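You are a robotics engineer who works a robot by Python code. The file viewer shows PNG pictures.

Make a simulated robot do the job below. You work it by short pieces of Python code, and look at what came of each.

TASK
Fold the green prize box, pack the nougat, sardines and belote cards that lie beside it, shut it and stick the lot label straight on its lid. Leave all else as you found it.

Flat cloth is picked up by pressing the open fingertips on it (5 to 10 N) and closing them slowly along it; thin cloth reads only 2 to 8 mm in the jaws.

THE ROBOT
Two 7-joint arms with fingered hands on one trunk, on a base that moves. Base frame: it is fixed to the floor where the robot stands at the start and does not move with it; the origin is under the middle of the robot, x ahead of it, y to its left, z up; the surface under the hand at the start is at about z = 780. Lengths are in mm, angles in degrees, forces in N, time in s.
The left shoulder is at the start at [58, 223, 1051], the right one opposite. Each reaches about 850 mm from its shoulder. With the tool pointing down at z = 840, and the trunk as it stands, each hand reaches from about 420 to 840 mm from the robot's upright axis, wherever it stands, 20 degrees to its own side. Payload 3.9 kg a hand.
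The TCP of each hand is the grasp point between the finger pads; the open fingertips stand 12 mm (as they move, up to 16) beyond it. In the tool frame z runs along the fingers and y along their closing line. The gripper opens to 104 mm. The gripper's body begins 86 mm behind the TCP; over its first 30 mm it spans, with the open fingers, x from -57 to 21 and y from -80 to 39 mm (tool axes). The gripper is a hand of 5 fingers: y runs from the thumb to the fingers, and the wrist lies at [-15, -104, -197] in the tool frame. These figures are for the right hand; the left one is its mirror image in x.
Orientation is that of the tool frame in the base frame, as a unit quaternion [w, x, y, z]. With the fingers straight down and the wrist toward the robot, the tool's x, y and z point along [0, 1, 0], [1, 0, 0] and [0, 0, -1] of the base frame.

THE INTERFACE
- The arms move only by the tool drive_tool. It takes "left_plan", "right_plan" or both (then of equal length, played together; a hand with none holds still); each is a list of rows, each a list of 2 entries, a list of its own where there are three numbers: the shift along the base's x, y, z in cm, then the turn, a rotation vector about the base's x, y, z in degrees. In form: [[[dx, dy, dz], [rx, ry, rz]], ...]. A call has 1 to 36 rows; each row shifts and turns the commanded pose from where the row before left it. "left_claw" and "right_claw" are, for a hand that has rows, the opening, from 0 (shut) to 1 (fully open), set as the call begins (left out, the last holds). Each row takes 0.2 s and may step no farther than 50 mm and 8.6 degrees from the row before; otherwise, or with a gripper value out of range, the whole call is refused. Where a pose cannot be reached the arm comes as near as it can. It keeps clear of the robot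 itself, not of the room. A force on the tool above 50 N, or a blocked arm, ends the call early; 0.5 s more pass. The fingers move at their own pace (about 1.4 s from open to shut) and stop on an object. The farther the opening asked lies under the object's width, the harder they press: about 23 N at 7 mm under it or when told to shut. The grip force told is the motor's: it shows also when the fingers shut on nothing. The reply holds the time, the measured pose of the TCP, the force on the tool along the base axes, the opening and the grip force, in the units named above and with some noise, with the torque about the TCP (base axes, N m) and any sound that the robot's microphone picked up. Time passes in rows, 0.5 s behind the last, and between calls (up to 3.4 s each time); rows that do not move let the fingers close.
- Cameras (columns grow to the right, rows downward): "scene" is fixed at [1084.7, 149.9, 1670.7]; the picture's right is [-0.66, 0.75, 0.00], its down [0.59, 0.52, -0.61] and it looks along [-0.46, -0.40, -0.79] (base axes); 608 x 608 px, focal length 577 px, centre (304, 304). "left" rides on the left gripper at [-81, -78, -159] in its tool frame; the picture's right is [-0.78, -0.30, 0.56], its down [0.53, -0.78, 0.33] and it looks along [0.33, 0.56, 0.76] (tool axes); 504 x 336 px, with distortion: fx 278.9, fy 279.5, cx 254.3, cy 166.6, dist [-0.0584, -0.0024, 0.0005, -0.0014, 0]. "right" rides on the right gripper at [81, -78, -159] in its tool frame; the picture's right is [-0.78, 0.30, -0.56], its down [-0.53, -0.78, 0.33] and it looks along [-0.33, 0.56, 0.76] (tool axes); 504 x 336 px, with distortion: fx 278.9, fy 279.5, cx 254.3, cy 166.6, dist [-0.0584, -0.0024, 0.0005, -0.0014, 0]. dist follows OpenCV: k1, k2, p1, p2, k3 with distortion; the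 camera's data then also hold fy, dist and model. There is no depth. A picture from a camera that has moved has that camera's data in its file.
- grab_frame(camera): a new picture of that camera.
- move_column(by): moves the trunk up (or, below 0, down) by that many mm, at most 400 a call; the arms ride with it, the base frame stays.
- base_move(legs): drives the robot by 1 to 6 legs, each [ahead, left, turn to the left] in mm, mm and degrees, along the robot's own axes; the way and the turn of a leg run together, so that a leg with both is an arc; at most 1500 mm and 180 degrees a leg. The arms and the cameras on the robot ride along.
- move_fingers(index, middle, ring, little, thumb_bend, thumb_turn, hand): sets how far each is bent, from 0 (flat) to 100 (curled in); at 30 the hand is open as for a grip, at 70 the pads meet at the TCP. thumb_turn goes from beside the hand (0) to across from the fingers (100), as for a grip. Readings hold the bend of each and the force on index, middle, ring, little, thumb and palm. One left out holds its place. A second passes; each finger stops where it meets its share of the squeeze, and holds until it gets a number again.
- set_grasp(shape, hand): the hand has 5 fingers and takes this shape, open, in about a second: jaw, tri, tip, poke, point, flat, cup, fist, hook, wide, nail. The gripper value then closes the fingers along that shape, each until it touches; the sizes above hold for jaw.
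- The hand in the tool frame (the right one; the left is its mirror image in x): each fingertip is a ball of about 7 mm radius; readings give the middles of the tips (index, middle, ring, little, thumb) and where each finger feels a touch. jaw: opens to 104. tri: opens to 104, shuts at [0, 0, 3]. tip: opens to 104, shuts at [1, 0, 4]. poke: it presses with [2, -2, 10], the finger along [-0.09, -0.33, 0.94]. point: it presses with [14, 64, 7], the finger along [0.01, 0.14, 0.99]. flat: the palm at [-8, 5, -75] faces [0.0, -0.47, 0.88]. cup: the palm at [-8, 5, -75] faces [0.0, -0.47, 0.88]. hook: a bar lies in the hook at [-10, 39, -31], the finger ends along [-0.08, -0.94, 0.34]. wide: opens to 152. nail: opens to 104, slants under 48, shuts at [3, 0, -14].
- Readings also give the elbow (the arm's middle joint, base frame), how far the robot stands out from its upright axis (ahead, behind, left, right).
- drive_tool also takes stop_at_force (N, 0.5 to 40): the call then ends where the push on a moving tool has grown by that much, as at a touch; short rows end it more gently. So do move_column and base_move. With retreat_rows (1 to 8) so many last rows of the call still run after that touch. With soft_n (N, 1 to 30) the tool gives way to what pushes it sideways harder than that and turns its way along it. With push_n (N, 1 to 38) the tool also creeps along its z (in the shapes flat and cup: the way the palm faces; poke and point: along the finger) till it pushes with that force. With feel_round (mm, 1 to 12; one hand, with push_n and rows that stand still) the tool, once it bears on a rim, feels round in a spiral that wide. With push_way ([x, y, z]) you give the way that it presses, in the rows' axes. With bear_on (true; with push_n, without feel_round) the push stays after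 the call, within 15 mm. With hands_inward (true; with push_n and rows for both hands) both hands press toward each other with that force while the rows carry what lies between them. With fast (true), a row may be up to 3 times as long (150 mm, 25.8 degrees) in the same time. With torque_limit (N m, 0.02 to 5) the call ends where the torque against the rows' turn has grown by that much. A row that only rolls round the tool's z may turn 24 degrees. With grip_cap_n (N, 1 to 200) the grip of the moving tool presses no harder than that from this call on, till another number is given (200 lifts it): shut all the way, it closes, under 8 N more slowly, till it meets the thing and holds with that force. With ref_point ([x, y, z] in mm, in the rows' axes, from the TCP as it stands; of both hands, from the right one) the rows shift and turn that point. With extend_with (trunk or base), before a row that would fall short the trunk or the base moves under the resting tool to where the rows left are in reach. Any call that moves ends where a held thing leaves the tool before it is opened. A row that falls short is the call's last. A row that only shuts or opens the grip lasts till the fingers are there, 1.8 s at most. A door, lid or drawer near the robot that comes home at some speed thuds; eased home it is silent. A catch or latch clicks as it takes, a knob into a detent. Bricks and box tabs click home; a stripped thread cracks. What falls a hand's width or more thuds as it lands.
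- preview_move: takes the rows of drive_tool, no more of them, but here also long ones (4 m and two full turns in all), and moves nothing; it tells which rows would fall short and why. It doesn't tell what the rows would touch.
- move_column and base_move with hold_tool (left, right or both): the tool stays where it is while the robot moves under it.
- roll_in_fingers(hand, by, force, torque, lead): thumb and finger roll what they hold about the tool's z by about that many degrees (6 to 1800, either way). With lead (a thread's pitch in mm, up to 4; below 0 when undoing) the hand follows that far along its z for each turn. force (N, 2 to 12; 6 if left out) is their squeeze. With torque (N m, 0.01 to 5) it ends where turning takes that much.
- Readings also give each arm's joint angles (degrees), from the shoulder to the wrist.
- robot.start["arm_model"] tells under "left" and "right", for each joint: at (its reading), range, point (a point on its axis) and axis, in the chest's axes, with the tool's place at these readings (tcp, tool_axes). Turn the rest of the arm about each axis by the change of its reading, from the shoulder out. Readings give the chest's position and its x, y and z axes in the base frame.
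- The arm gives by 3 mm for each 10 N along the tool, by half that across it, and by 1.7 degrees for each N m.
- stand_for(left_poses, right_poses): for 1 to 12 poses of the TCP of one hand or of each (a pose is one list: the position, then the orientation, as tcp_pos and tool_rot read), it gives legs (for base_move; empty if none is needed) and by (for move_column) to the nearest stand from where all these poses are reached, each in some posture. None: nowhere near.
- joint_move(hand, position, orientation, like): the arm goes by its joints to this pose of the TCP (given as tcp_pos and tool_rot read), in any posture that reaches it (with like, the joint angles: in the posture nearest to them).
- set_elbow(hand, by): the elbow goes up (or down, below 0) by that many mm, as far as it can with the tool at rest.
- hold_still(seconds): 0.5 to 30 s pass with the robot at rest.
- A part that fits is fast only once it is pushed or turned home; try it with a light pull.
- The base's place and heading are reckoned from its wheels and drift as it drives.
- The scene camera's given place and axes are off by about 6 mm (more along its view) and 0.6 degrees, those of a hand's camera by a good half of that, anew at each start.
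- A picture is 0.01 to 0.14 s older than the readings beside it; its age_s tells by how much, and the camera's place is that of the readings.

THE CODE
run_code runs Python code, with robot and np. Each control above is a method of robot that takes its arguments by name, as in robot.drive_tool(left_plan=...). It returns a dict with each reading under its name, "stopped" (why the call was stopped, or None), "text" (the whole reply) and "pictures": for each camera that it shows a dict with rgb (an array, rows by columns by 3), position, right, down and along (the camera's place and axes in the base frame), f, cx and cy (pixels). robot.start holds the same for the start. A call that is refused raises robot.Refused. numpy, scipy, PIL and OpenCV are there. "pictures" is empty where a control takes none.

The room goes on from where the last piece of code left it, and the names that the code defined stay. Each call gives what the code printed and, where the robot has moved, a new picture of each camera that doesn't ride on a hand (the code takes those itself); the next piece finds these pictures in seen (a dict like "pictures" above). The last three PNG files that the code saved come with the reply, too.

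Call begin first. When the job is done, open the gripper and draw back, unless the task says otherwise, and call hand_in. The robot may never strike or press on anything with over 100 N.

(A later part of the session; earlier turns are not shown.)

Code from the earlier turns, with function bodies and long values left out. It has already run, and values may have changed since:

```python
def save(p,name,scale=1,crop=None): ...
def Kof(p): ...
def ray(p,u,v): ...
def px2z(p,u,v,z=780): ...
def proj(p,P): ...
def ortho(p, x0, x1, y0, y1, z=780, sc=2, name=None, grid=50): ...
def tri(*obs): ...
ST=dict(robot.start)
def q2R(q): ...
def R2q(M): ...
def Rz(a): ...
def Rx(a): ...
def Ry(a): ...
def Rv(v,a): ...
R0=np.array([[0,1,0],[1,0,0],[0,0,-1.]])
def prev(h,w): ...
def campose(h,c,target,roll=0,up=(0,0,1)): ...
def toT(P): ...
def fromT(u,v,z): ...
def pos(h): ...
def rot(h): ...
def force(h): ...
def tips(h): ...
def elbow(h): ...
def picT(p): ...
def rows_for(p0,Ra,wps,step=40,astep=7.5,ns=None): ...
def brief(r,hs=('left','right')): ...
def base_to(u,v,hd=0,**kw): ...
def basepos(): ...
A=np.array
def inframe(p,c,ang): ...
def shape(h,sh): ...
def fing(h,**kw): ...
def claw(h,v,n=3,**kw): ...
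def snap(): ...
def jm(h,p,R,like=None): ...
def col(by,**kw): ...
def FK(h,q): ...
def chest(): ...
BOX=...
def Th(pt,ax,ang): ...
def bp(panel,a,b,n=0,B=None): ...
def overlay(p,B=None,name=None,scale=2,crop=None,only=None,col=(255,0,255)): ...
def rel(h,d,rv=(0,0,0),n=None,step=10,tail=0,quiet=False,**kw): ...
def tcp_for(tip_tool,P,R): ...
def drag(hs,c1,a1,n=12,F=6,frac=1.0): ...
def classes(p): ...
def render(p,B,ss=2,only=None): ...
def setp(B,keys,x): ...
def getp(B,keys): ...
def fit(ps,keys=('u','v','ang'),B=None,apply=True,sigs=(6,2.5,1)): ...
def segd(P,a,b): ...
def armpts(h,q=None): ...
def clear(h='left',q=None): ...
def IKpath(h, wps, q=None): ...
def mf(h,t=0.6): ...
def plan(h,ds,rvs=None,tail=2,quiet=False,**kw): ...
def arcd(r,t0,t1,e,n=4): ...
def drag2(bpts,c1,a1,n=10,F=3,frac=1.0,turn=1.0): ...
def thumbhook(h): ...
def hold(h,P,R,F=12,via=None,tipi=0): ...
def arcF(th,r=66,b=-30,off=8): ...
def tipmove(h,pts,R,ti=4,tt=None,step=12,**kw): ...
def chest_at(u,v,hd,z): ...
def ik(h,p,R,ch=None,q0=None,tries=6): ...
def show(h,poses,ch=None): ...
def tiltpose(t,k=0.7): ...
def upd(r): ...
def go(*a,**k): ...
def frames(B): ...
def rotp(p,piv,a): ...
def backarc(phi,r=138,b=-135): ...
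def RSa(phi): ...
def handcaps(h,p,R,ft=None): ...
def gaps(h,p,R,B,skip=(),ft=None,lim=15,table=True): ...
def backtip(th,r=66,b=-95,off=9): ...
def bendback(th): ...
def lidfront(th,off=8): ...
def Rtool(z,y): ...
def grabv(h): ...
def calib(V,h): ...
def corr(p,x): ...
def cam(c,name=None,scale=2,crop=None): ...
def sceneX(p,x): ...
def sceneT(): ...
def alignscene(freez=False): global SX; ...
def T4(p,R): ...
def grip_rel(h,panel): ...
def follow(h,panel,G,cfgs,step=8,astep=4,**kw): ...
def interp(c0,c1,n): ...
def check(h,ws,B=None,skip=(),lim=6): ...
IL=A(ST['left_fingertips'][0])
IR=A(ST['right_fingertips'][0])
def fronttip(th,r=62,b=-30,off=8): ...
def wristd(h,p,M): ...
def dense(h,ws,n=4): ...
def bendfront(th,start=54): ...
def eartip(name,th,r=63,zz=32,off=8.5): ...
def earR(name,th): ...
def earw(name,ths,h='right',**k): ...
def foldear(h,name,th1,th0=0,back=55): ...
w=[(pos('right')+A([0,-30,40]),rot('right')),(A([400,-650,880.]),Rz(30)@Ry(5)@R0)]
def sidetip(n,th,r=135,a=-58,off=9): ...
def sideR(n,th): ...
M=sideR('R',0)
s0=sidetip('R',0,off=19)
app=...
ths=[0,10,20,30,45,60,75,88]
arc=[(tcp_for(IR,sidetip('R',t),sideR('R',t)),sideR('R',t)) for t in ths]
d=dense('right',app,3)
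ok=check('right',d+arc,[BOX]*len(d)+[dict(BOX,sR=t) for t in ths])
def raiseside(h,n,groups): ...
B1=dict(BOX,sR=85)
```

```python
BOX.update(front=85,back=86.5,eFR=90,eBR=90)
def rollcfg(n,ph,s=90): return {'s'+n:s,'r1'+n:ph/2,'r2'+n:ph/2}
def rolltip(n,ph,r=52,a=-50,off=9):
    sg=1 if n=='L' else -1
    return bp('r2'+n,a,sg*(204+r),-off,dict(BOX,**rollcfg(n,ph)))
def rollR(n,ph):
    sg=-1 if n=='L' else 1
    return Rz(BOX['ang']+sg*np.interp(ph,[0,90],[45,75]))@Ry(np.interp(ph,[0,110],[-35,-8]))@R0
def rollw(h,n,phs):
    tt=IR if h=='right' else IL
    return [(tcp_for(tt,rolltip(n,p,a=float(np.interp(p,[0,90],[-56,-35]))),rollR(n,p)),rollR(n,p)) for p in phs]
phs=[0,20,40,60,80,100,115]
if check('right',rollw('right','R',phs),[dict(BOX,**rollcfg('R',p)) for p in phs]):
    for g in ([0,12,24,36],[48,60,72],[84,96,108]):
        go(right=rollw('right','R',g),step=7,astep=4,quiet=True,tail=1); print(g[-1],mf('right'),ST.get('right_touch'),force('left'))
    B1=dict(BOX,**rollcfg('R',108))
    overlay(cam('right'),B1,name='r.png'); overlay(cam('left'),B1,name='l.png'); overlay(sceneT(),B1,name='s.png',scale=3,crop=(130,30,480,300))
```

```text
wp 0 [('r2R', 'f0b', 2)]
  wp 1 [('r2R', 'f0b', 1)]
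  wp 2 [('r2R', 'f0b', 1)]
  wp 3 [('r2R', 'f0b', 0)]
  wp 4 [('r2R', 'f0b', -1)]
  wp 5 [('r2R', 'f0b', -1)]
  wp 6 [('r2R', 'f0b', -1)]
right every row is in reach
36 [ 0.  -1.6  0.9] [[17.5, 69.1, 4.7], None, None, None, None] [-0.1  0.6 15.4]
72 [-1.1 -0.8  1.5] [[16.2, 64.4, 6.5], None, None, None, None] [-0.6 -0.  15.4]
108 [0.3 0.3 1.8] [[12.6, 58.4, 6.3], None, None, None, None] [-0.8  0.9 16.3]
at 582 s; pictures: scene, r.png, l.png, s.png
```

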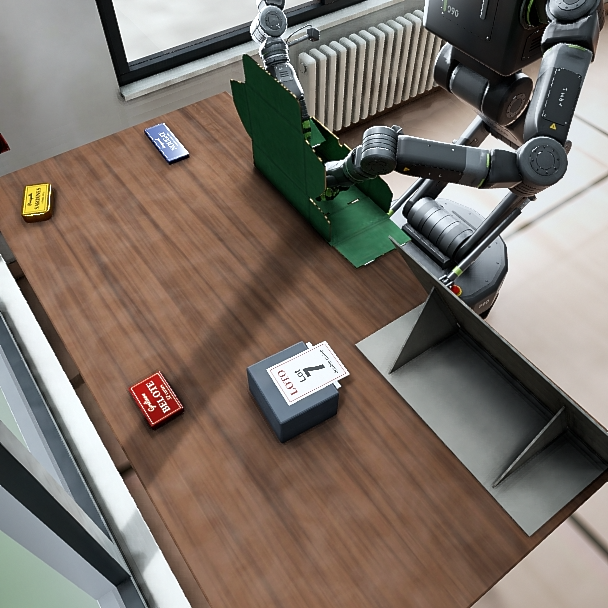

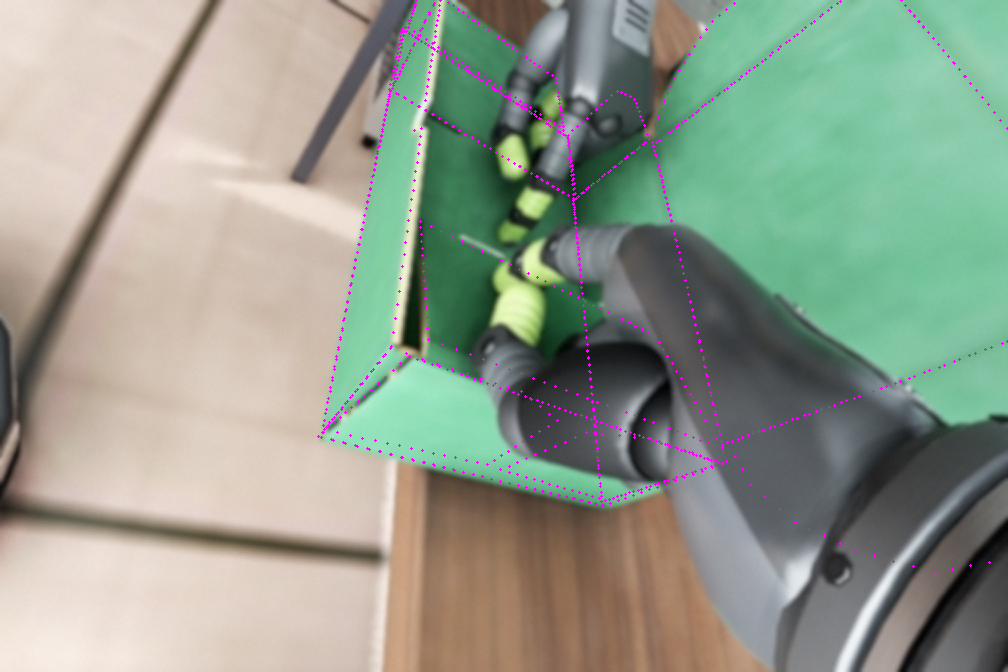

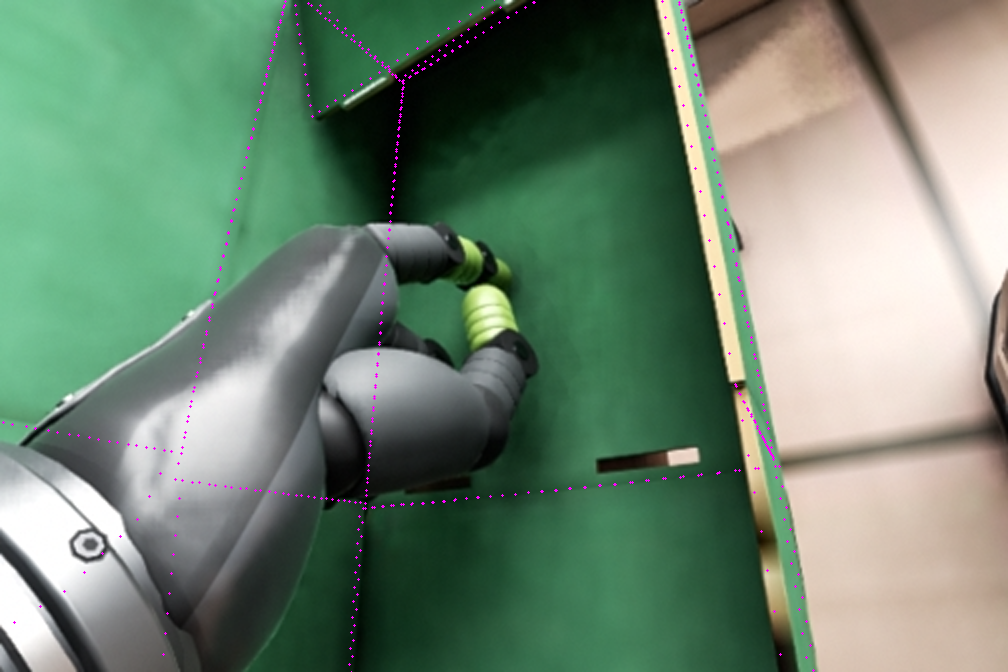

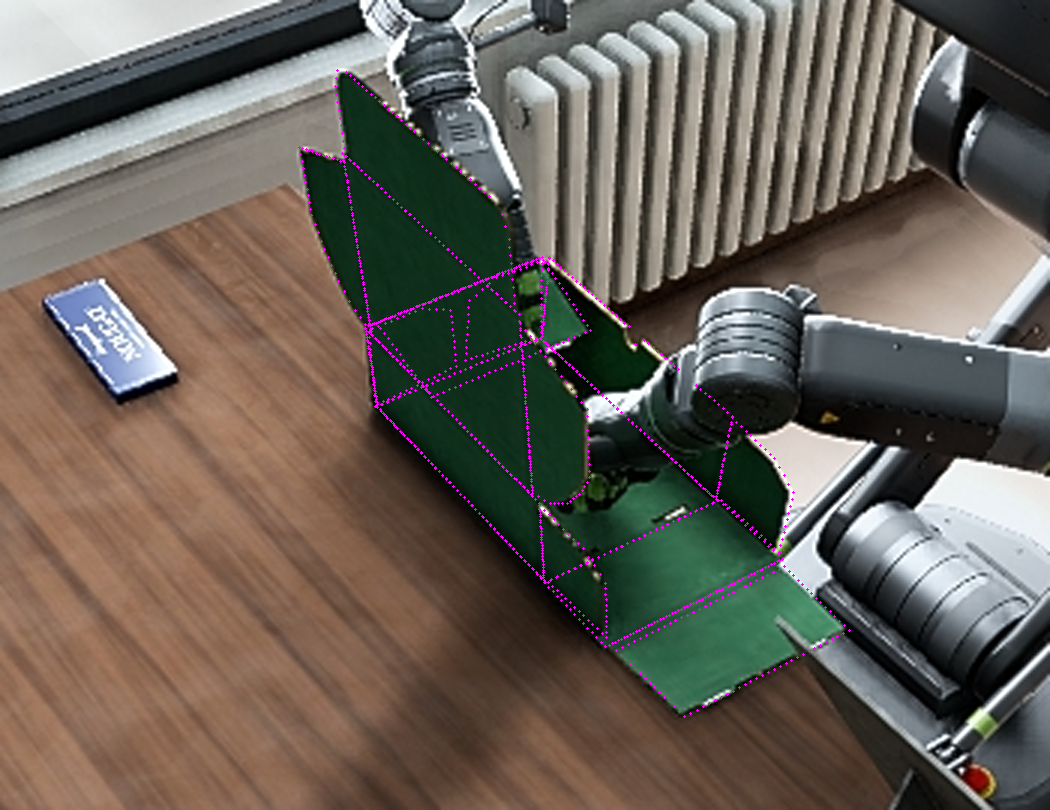

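```python
go(right=rollw('right','R',[90,70,50,30,10]),step=10,astep=5,quiet=True,tail=1); print(mf('right'),ST.get('right_touch'))
go(right=[(pos('right')+A([-10,-50,15]),None),(pos('right')+A([-20,-110,30]),None)],step=15,quiet=True,tail=2)
shape('right','jaw'); claw('right',0.7,5); JR=A(ST['right_fingertips']); print(JR)
sp=sceneT(); rp=cam('right')
B1=dict(BOX,sR=58,r1R=25,r2R=25)
overlay(rp,B1,name='r.png'); overlay(sp,B1,name='s.png',scale=3,crop=(130,30,480,300)); None
```

```text
[ 0.   0.  -0.2] None
[[  6.6  43.7   4.7]
 [-11.   44.    4.5]
 [-27.   44.5  -0.5]
 [-42.1  45.4 -13.5]
 [  0.2 -44.    3.5]]
at 591 s; pictures: scene, r.png, s.png
```

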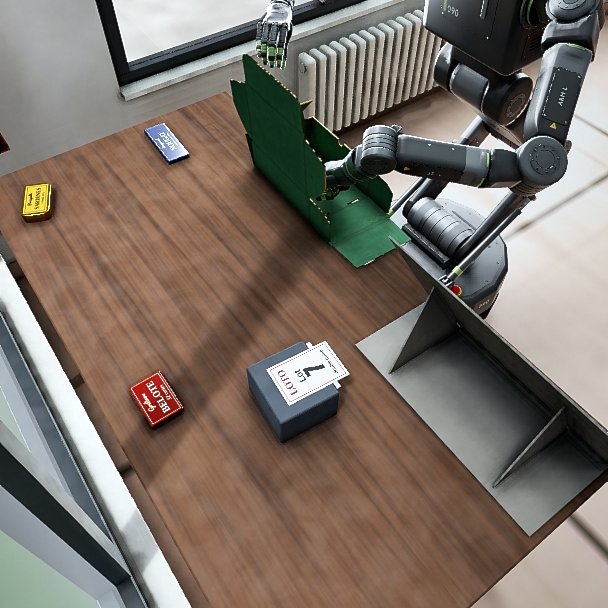

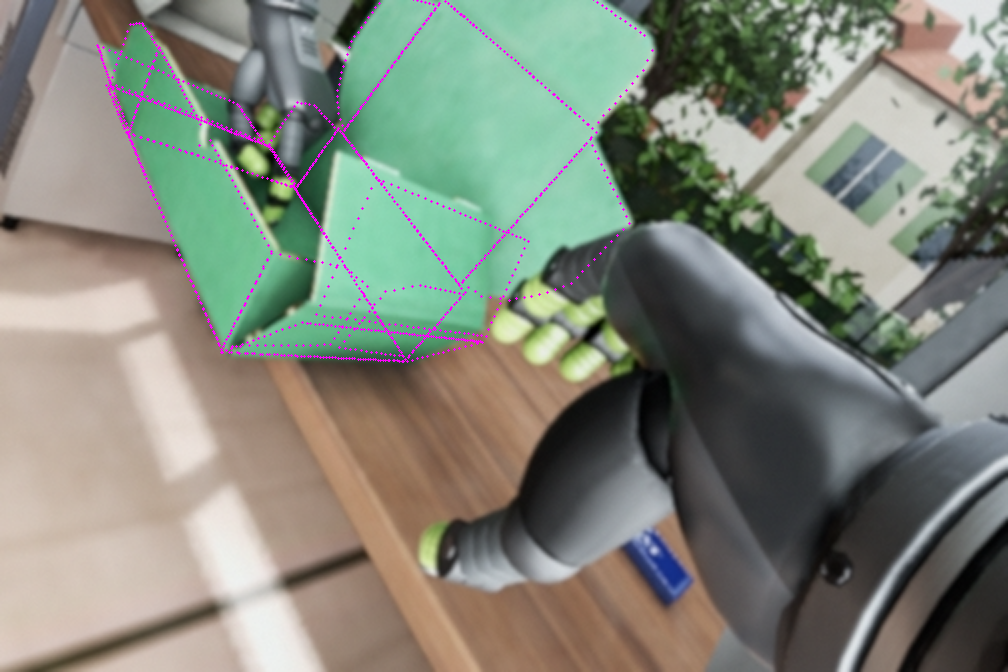

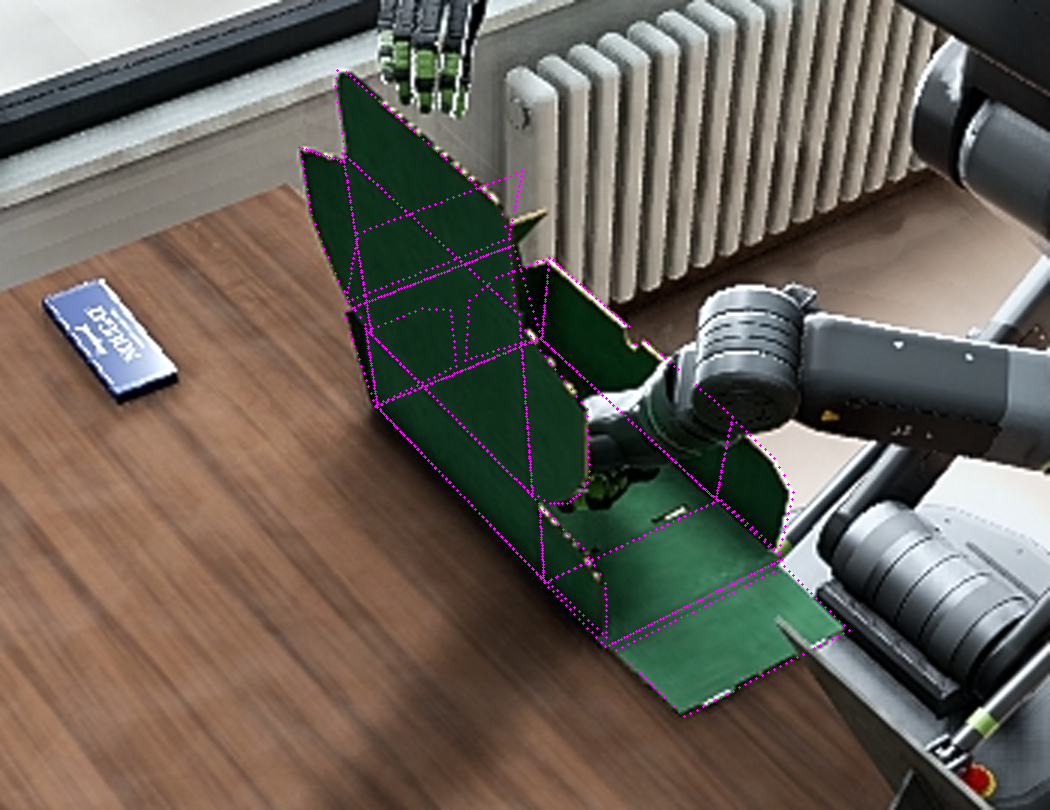

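```python
X,_=tri((rp,335/2,152/2),(sp,545/3+130,212/3+30)); print((np.linalg.inv(frames(BOX)['base'])@np.r_[X,1])[:3],_)
B1=dict(BOX,sR=64,r1R=40,r2R=40); print((np.linalg.inv(frames(BOX)['base'])@np.r_[bp('r2R',-73,-280,0,B1),1])[:3])
def sec(n,x,z,a=-12):
    sg=1 if n=='L' else -1; return bp('base',a,sg*(120-x),z)
def jawpose(n,thumb,finger,a=-12,yawoff=0):
    sg=-1 if n=='L' else 1
    T=sec(n,*thumb,a=a); Fp=sec(n,*finger,a=a); d=A(finger,float)-A(thumb,float)
    pit=np.degrees(np.arctan2(d[1],d[0])); M=Rz(BOX['ang']+sg*(90-yawoff))@Ry(-pit)@R0
    return (T+Fp)/2-M[:,2]*4,M,float(np.clip((np.linalg.norm(d)-15)/104,0,1))
w=[jawpose('R',(-85,85),(-13,135))[:2],jawpose('R',(-55,74),(17,124))[:2],jawpose('R',(-30,58),(42,108))[:2],jawpose('R',(-11,47),(61,97))[:2]]
print([wristd('right',*x) for x in w])
if check('right',w,[B1,B1,dict(BOX,sR=75,r1R=42,r2R=42),dict(BOX,**rollcfg('R',86))]):
    go(right=w[:1],step=20,quiet=True); go(right=w[1:],step=7,tail=1); print(mf('right'),ST.get('right_touch'),ST['right_joint angles'])
    B1=dict(BOX,**rollcfg('R',86)); overlay(cam('right'),B1,name='r.png'); overlay(cam('left'),B1,name='l.png')
```

```text
[-67.9 -96.4 132.9] [0.5 0.5]
[-73.  -90.6 120.7]
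[517, 513, 514, 515]
  wp 1 [('r2R', 'f0b', 1)]
  wp 2 [('sR', 'th_b', 5), ('r2R', 'f0b', -4)]
  wp 3 [('eFR', 'th_b', 4), ('sR', 'th_b', 2), ('r2R', 'f0b', 2)]
right every row is in reach
right p [ 382.9 -555.   856.5] F [0.8 0.2 0.7] op 75.0 ff [0.3, 0.4, 0.0, 0.1, 0.1, 0.0] elb [ 158. -895. 1093.]
  >> right_touch: [[5.3, 40.4, 10.3], [-10.0, 43.7, 12.1], -, -, -]
[ 0.2 -0.8  0.7] [None, [-9.8, 43.5, 11.9], None, None, None] [87.1, 43.9, -109.9, 78.7, -3.5, 49.3, 71.8]
at 597 s; pictures: scene, r.png, l.png
```

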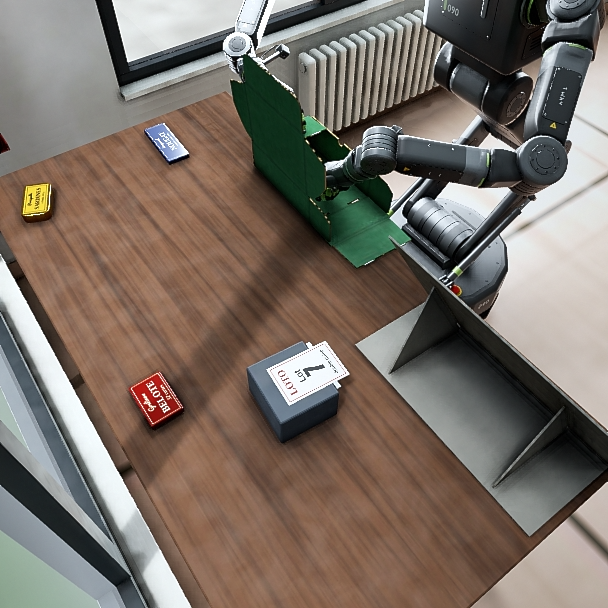

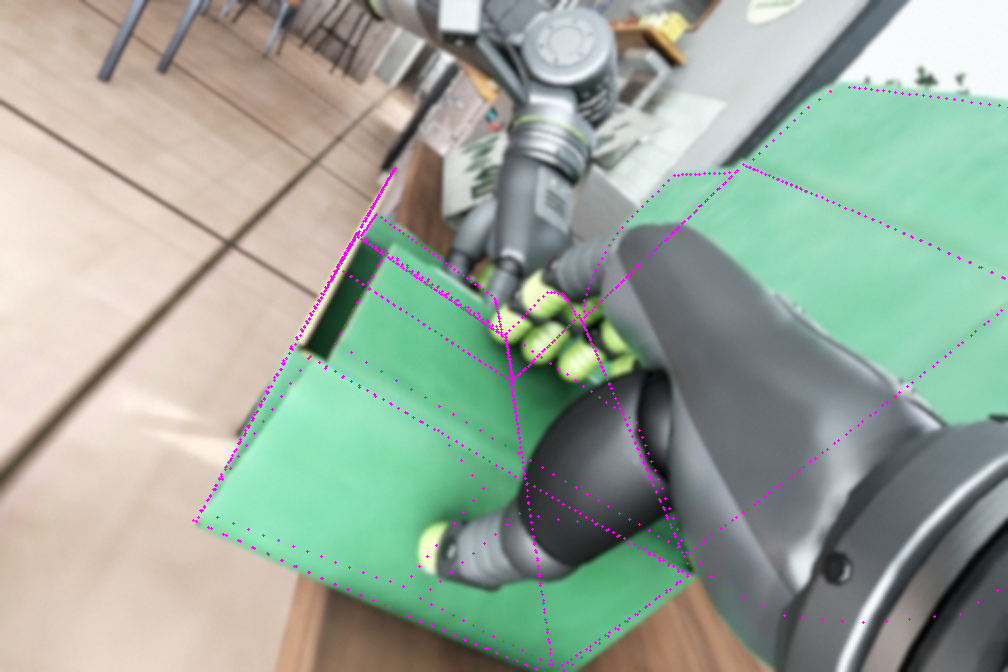

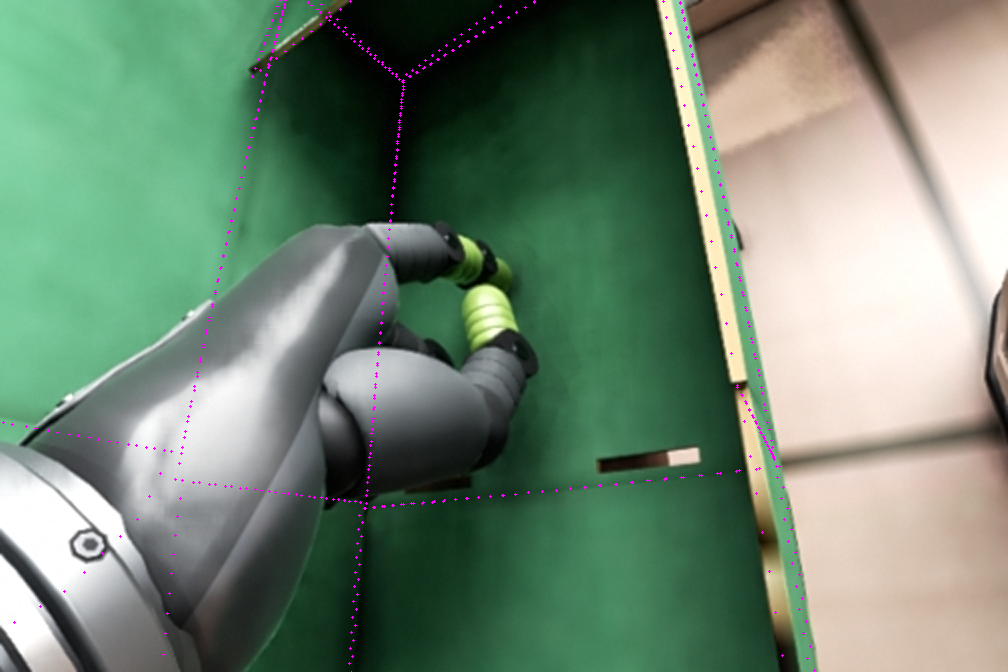

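```python
def closeside(h,n,steps,yawoff=0,a=-12):
    for th,fi in steps:
        p,M,op=jawpose(n,th,fi,a=a,yawoff=yawoff)
        r=go(**{h:(p,M),h+'_claw':op},step=4,astep=2.5,quiet=True,tail=2,grip_cap_n=15)
        print(fi,'op',ST[h+'_opening'],'F',force(h),ST[h+'_finger forces'],[l for l in r['text'].split('\n') if 'sound' in l or 'click' in l])
closeside('right','R',[((-10,46),(56,80)),((-10,43),(52,65)),((-10,40),(47,52)),((-10,37),(40,41))])
B1=dict(BOX,**rollcfg('R',150)); overlay(cam('right'),B1,name='r.png'); overlay(cam('left'),B1,name='l.png'); None
```

```text
(56, 80) op 53.7 F [-1.3 -1.9 -0.2] [0.7, 0.9, 0.1, 0.0, 3.1, 0.0] []
(52, 65) op 49.5 F [ 0.8 -0.7  2.3] [0.5, 0.0, 1.7, 0.1, 0.2, 0.1] []
(47, 52) op 38.9 F [-0.  -0.8  3.2] [1.4, 0.8, 0.2, 0.0, 2.0, 0.0] []
(40, 41) op 32.7 F [ 0.6 -0.9  3.3] [1.2, 0.6, 0.0, 0.0, 1.8, 0.0] []
at 603 s; pictures: scene, r.png, l.png
```

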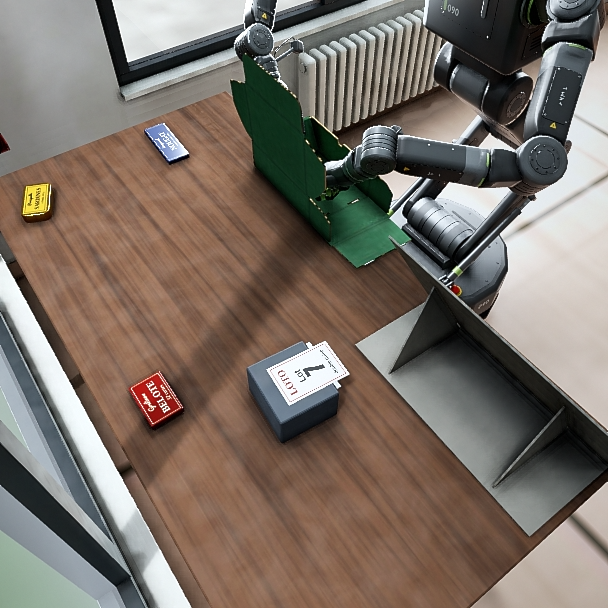

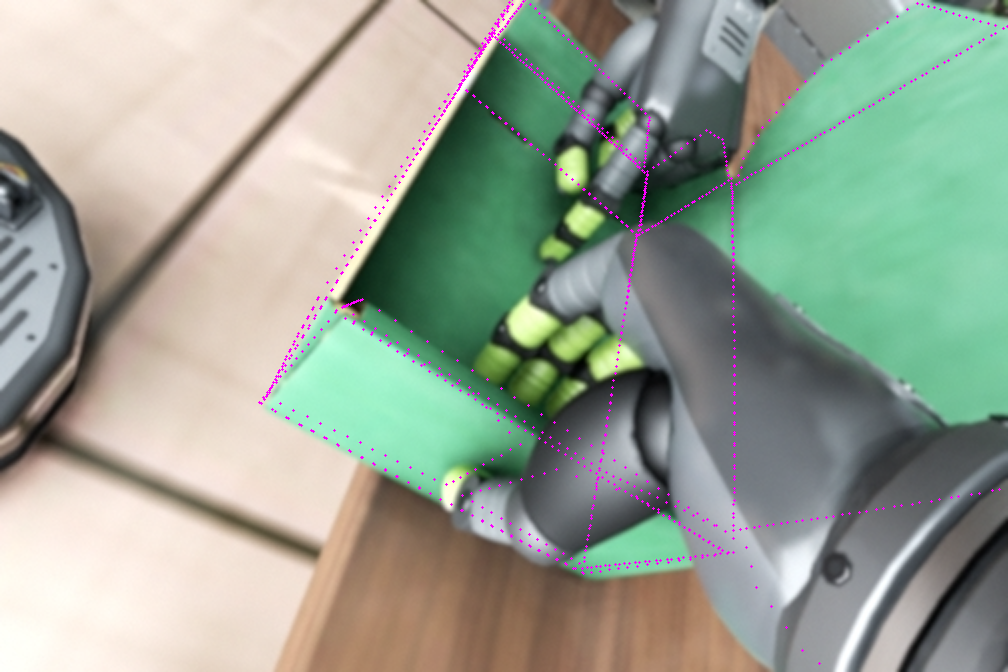

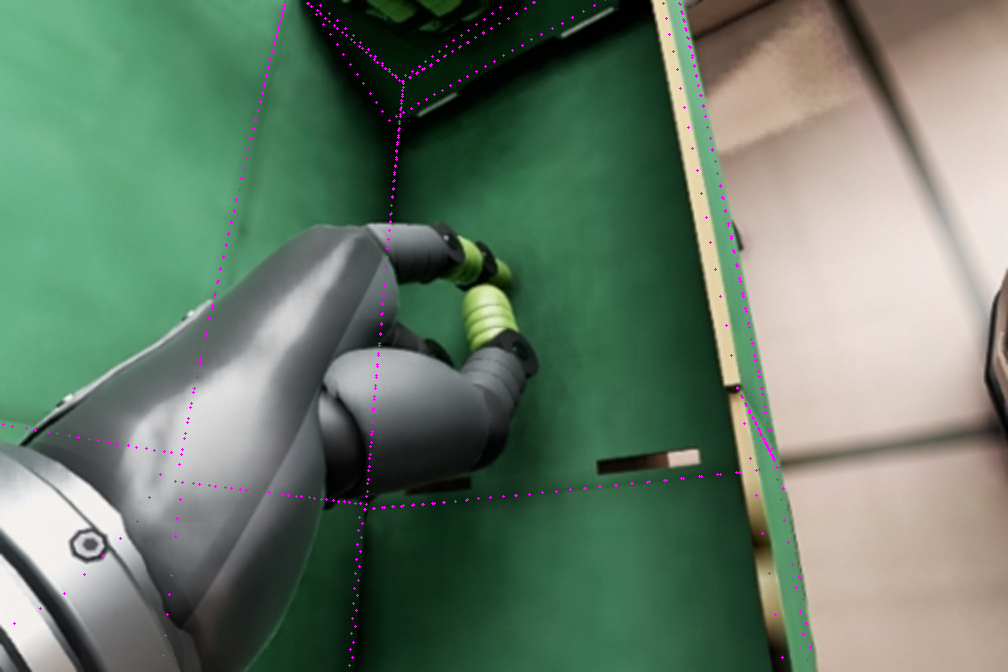

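```python
import inspect
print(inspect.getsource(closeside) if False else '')
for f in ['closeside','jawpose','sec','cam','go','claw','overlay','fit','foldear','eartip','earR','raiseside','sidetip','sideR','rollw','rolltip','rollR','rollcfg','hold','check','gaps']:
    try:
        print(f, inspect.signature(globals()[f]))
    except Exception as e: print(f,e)
print(BOX)
pl=cam('left','l.png',2)
pr=cam('right','r.png',2)
print(pos('left'),pos('right'))
```

```text
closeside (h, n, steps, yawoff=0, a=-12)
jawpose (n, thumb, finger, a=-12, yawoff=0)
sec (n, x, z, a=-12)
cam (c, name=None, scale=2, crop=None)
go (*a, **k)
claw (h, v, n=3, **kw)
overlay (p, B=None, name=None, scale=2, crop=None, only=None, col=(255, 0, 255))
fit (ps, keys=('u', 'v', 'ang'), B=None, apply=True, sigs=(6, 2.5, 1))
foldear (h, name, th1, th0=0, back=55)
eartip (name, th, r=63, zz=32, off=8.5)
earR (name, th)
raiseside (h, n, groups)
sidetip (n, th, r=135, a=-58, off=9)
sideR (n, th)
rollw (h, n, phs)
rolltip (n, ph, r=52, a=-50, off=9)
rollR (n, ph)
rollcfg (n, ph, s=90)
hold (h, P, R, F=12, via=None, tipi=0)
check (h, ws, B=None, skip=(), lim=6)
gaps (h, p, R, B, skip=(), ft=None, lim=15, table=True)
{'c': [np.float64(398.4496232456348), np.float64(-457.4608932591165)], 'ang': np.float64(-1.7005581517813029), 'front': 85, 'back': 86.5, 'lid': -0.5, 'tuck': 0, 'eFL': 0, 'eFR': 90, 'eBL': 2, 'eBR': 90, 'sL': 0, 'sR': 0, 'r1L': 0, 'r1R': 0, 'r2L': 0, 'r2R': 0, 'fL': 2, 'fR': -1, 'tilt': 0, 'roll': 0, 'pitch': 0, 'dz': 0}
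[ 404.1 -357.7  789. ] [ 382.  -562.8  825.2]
at 603 s; pictures: l.png, r.png
```

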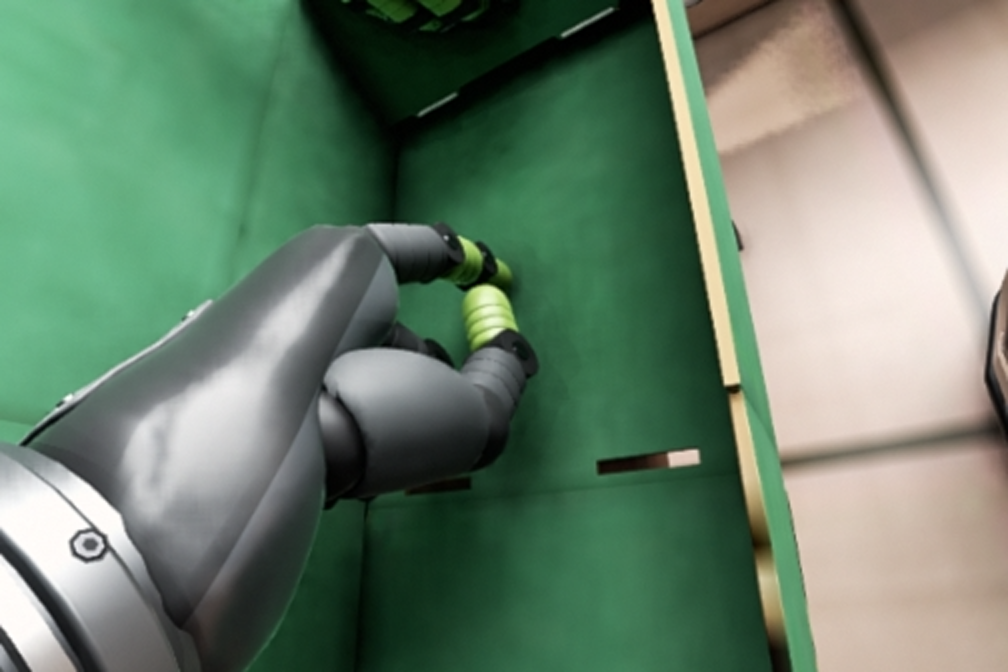

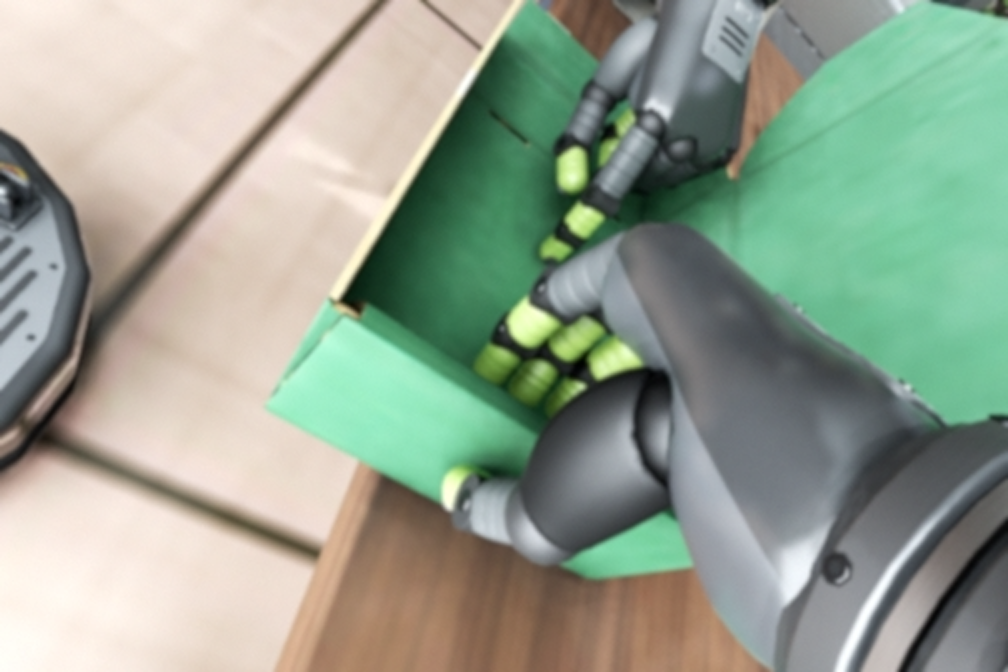

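```python
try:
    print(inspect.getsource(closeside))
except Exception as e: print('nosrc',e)
import dis
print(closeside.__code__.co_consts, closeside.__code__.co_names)
closeside('right','R',[((-10,35),(30,35)),((-10,33),(22,32))])
pl=cam('left','l.png',2)
pr=cam('right','r.png',2)
```

```text
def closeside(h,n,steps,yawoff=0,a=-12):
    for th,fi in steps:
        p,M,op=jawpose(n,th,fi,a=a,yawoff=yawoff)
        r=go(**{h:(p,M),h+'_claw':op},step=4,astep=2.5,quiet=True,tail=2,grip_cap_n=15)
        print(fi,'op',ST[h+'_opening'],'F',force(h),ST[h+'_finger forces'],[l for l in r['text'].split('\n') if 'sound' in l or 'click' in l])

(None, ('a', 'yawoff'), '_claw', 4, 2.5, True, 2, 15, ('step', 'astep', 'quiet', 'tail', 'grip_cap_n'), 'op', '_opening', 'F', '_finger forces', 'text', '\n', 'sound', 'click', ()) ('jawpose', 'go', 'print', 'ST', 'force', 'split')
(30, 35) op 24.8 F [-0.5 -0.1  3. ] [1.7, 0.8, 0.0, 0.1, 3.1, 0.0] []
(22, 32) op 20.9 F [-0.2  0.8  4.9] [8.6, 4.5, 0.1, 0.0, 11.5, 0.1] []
at 605 s; pictures: scene, l.png, r.png
```

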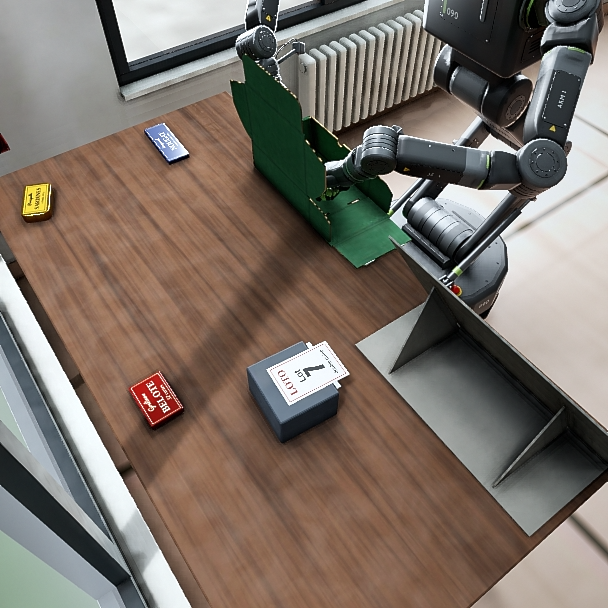

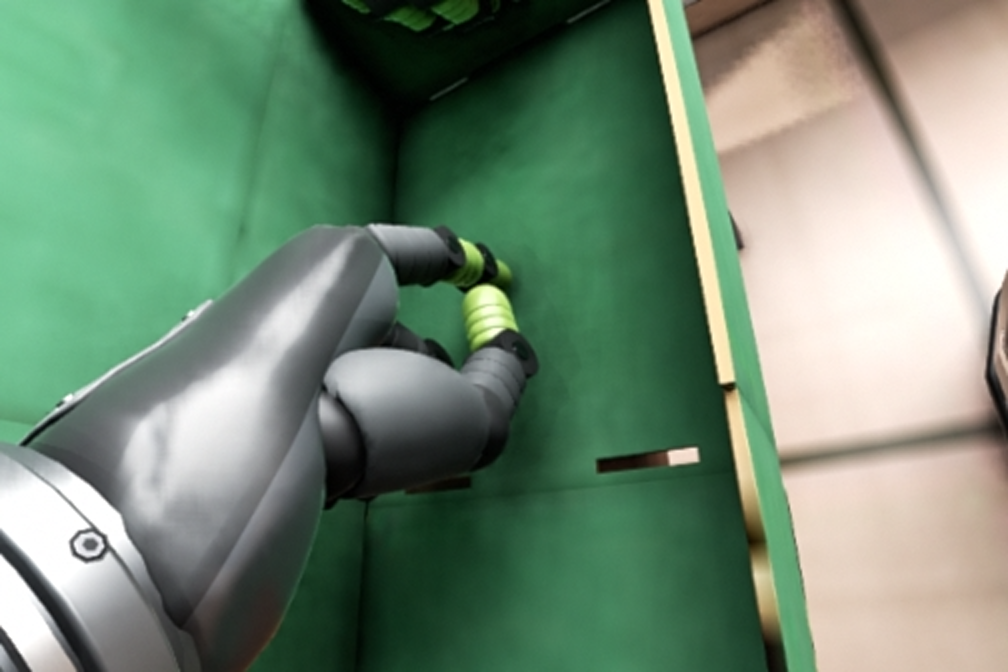

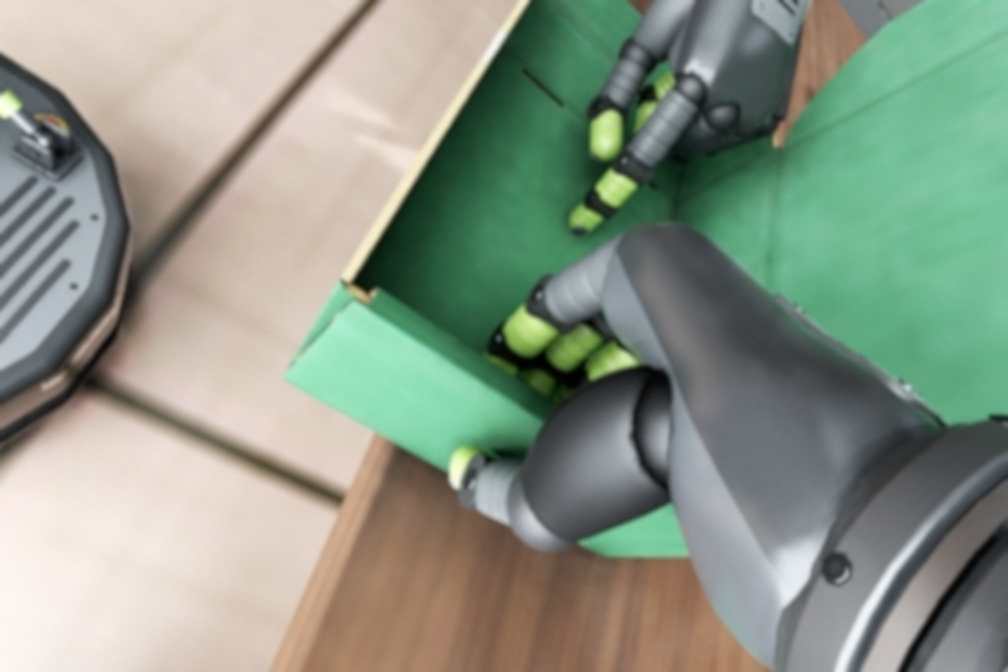

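```python
print(tips('right')); print(ST['right_opening'], ST.get('right_touch'))
print([ (np.linalg.inv(frames(BOX)['base'])@np.r_[t,1])[:3].round(1) for t in tips('right')])
```

```text
[[ 378.5 -551.   813.8]
 [ 395.  -550.1  813.2]
 [ 411.4 -550.1  818.6]
 [ 426.8 -555.3  828.9]
 [ 383.7 -584.   816.7]]
20.9 [[5.5, 13.3, 5.4], [-11.7, 13.1, 4.8], None, None, [0.5, -10.3, 1.6]]
[array([-17.1, -94.1,  32.8]), array([ -0.7, -92.7,  32.2]), array([ 15.7, -92.2,  37.6]), array([ 31.2, -96.9,  47.9]), array([ -11. , -126.9,   35.7])]
at 605 s; pictures: none, as the robot has not moved
```

```python
def closeside(h,n,steps,yawoff=0,a=-12,cap=15):
    for th,fi in steps:
        p,M,op=jawpose(n,th,fi,a=a,yawoff=yawoff)
        r=go(**{h:(p,M),h+'_claw':op},step=4,astep=2.5,quiet=True,tail=3,grip_cap_n=cap)
        print(fi,'op',ST[h+'_opening'],'F',force(h),ST[h+'_finger forces'],[l for l in r['text'].split('\n') if 'sound' in l or 'click' in l or 'heard' in l])
    return r
def inbox(P,panel='base',B=None): return (np.linalg.inv(frames(B or BOX)[panel])@np.r_[P,1])[:3].round(1)
r=closeside('right','R',[((-9,31),(17,30))],cap=20)
print([inbox(t) for t in tips('right')])
pl=cam('left','l.png',2)
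pr=cam('right','r.png',2)
```

```text
off target right [0.8 2.6 1.9] 0.4
(17, 30) op 20.5 F [-0.8  5.8  7.8] [13.4, 7.2, 1.8, 0.0, 14.7, 0.1] []
[array([-17. , -96.1,  32.2]), array([ -0.6, -94.9,  31.7]), array([ 15.3, -96.3,  35.1]), array([ 31.2, -99.3,  47.6]), array([ -11. , -128.4,   34.8])]
at 607 s; pictures: scene, l.png, r.png
```

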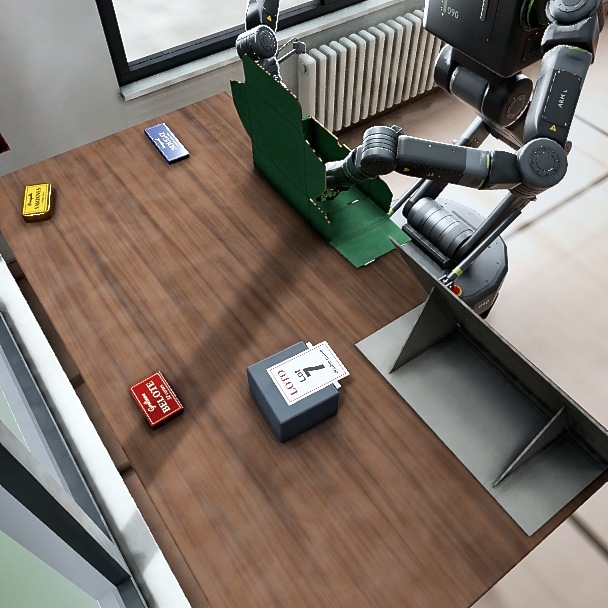

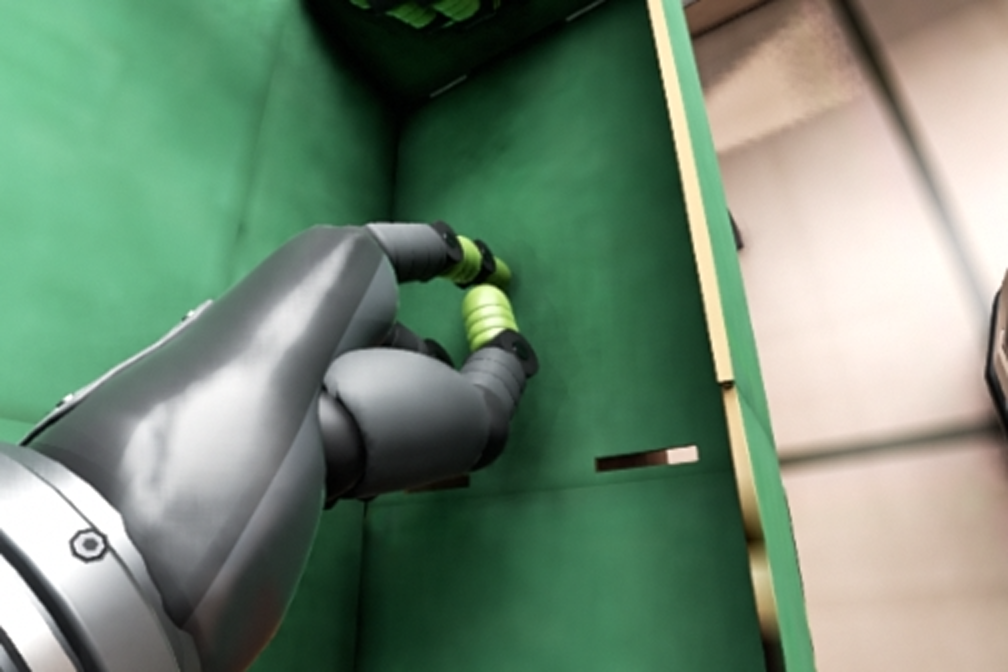

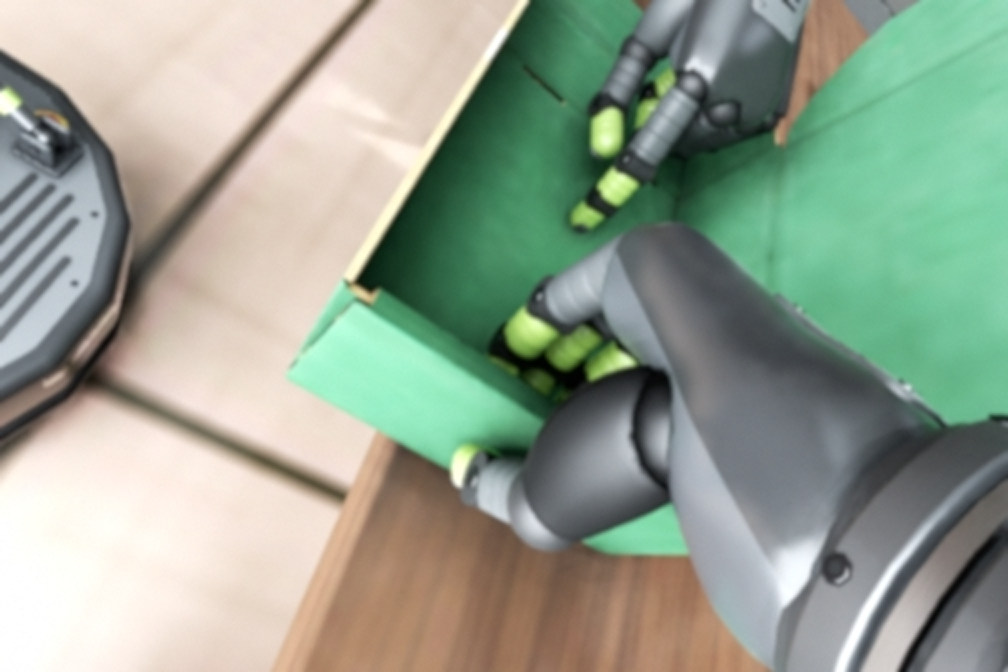

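```python
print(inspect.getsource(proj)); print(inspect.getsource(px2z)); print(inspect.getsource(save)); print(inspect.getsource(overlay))
import cv2
from PIL import Image
def marks(p,P,name,scale=4,crop=None,gamma=0.6,lines=()):
    im=(255*(p['rgb']/255.)**gamma).astype(np.uint8)
    x0,y0,x1,y1=crop or (0,0,im.shape[1],im.shape[0])
    im=cv2.resize(im[y0:y1,x0:x1],None,fx=scale,fy=scale,interpolation=cv2.INTER_CUBIC)
    f=lambda q:tuple(np.round((A(proj(p,q)).ravel()[:2]+0.5-A([x0,y0]))*scale).astype(int).tolist())
    for q in P: cv2.circle(im,f(q),3,(255,0,255),-1)
    for a,b in lines: cv2.line(im,f(a),f(b),(255,0,255),1)
    Image.fromarray(im).save(name)
pl=cam('left')
marks(pl,[bp('base',a,b,1) for a in (-58,-26,26,58) for b in (-114,114)],'a.png',4,(130,0,380,170))
for px in [(215,49),(233,39),(283,10),(303,1)]:
    print(inbox(px2z(pl,px,783)) )
```

```text
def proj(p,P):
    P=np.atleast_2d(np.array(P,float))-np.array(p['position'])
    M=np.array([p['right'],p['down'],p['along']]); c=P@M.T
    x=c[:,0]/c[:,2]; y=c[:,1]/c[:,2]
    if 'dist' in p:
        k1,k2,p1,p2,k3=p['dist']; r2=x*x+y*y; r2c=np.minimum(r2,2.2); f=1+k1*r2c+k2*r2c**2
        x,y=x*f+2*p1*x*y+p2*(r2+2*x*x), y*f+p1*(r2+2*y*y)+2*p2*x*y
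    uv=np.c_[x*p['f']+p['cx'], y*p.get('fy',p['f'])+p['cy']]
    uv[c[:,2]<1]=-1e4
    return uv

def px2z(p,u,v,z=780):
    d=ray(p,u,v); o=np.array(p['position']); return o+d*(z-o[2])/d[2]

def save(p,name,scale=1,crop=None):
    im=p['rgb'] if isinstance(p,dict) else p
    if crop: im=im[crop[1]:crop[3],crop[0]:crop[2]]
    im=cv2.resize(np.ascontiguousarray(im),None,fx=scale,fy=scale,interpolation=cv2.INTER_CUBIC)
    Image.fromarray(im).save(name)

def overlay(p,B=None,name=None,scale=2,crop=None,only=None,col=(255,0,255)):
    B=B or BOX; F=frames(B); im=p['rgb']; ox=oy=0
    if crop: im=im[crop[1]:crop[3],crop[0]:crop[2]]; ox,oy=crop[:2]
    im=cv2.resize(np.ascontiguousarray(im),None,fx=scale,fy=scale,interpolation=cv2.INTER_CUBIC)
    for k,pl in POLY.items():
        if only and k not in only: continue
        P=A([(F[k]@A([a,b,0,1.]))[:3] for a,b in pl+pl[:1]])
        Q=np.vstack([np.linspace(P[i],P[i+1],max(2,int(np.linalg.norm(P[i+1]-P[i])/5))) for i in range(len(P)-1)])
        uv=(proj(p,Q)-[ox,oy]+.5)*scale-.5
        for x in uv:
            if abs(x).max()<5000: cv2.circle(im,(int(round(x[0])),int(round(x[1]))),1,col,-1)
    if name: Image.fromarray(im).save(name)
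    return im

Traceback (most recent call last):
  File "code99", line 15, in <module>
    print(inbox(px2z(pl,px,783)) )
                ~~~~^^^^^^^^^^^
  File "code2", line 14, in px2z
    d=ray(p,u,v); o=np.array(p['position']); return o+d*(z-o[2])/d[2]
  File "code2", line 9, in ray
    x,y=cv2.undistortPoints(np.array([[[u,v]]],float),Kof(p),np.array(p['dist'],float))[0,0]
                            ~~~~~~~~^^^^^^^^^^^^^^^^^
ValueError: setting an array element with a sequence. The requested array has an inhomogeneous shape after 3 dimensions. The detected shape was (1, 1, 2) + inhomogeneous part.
at 607 s; pictures: a.png
```

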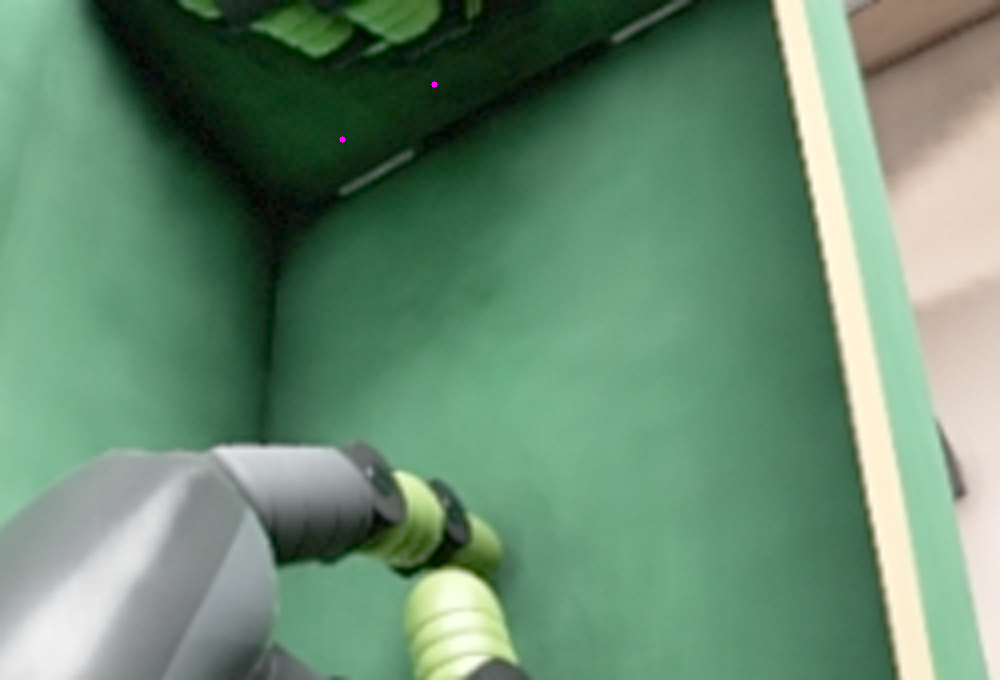

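```python
for px in [(215.3,48),(232.8,38.5),(283,10.3),(302,0.5)]:
    print(inbox(px2z(pl,*px,783)) )
pr=cam('right')
B=dict(BOX,sR=90,r1R=90,r2R=76)
save(pr,'b.png',6,(120,110,300,260))
overlay(pr,B,'c.png',6,(120,110,300,260),only=['sR','r1R','r2R','front'])
```

```text
[ 55.2 -90.5   2. ]
[ 31.4 -89.8   2. ]
[-27.6 -90.1   2. ]
[-47.1 -89.3   2. ]
at 607 s; pictures: b.png, c.png
```

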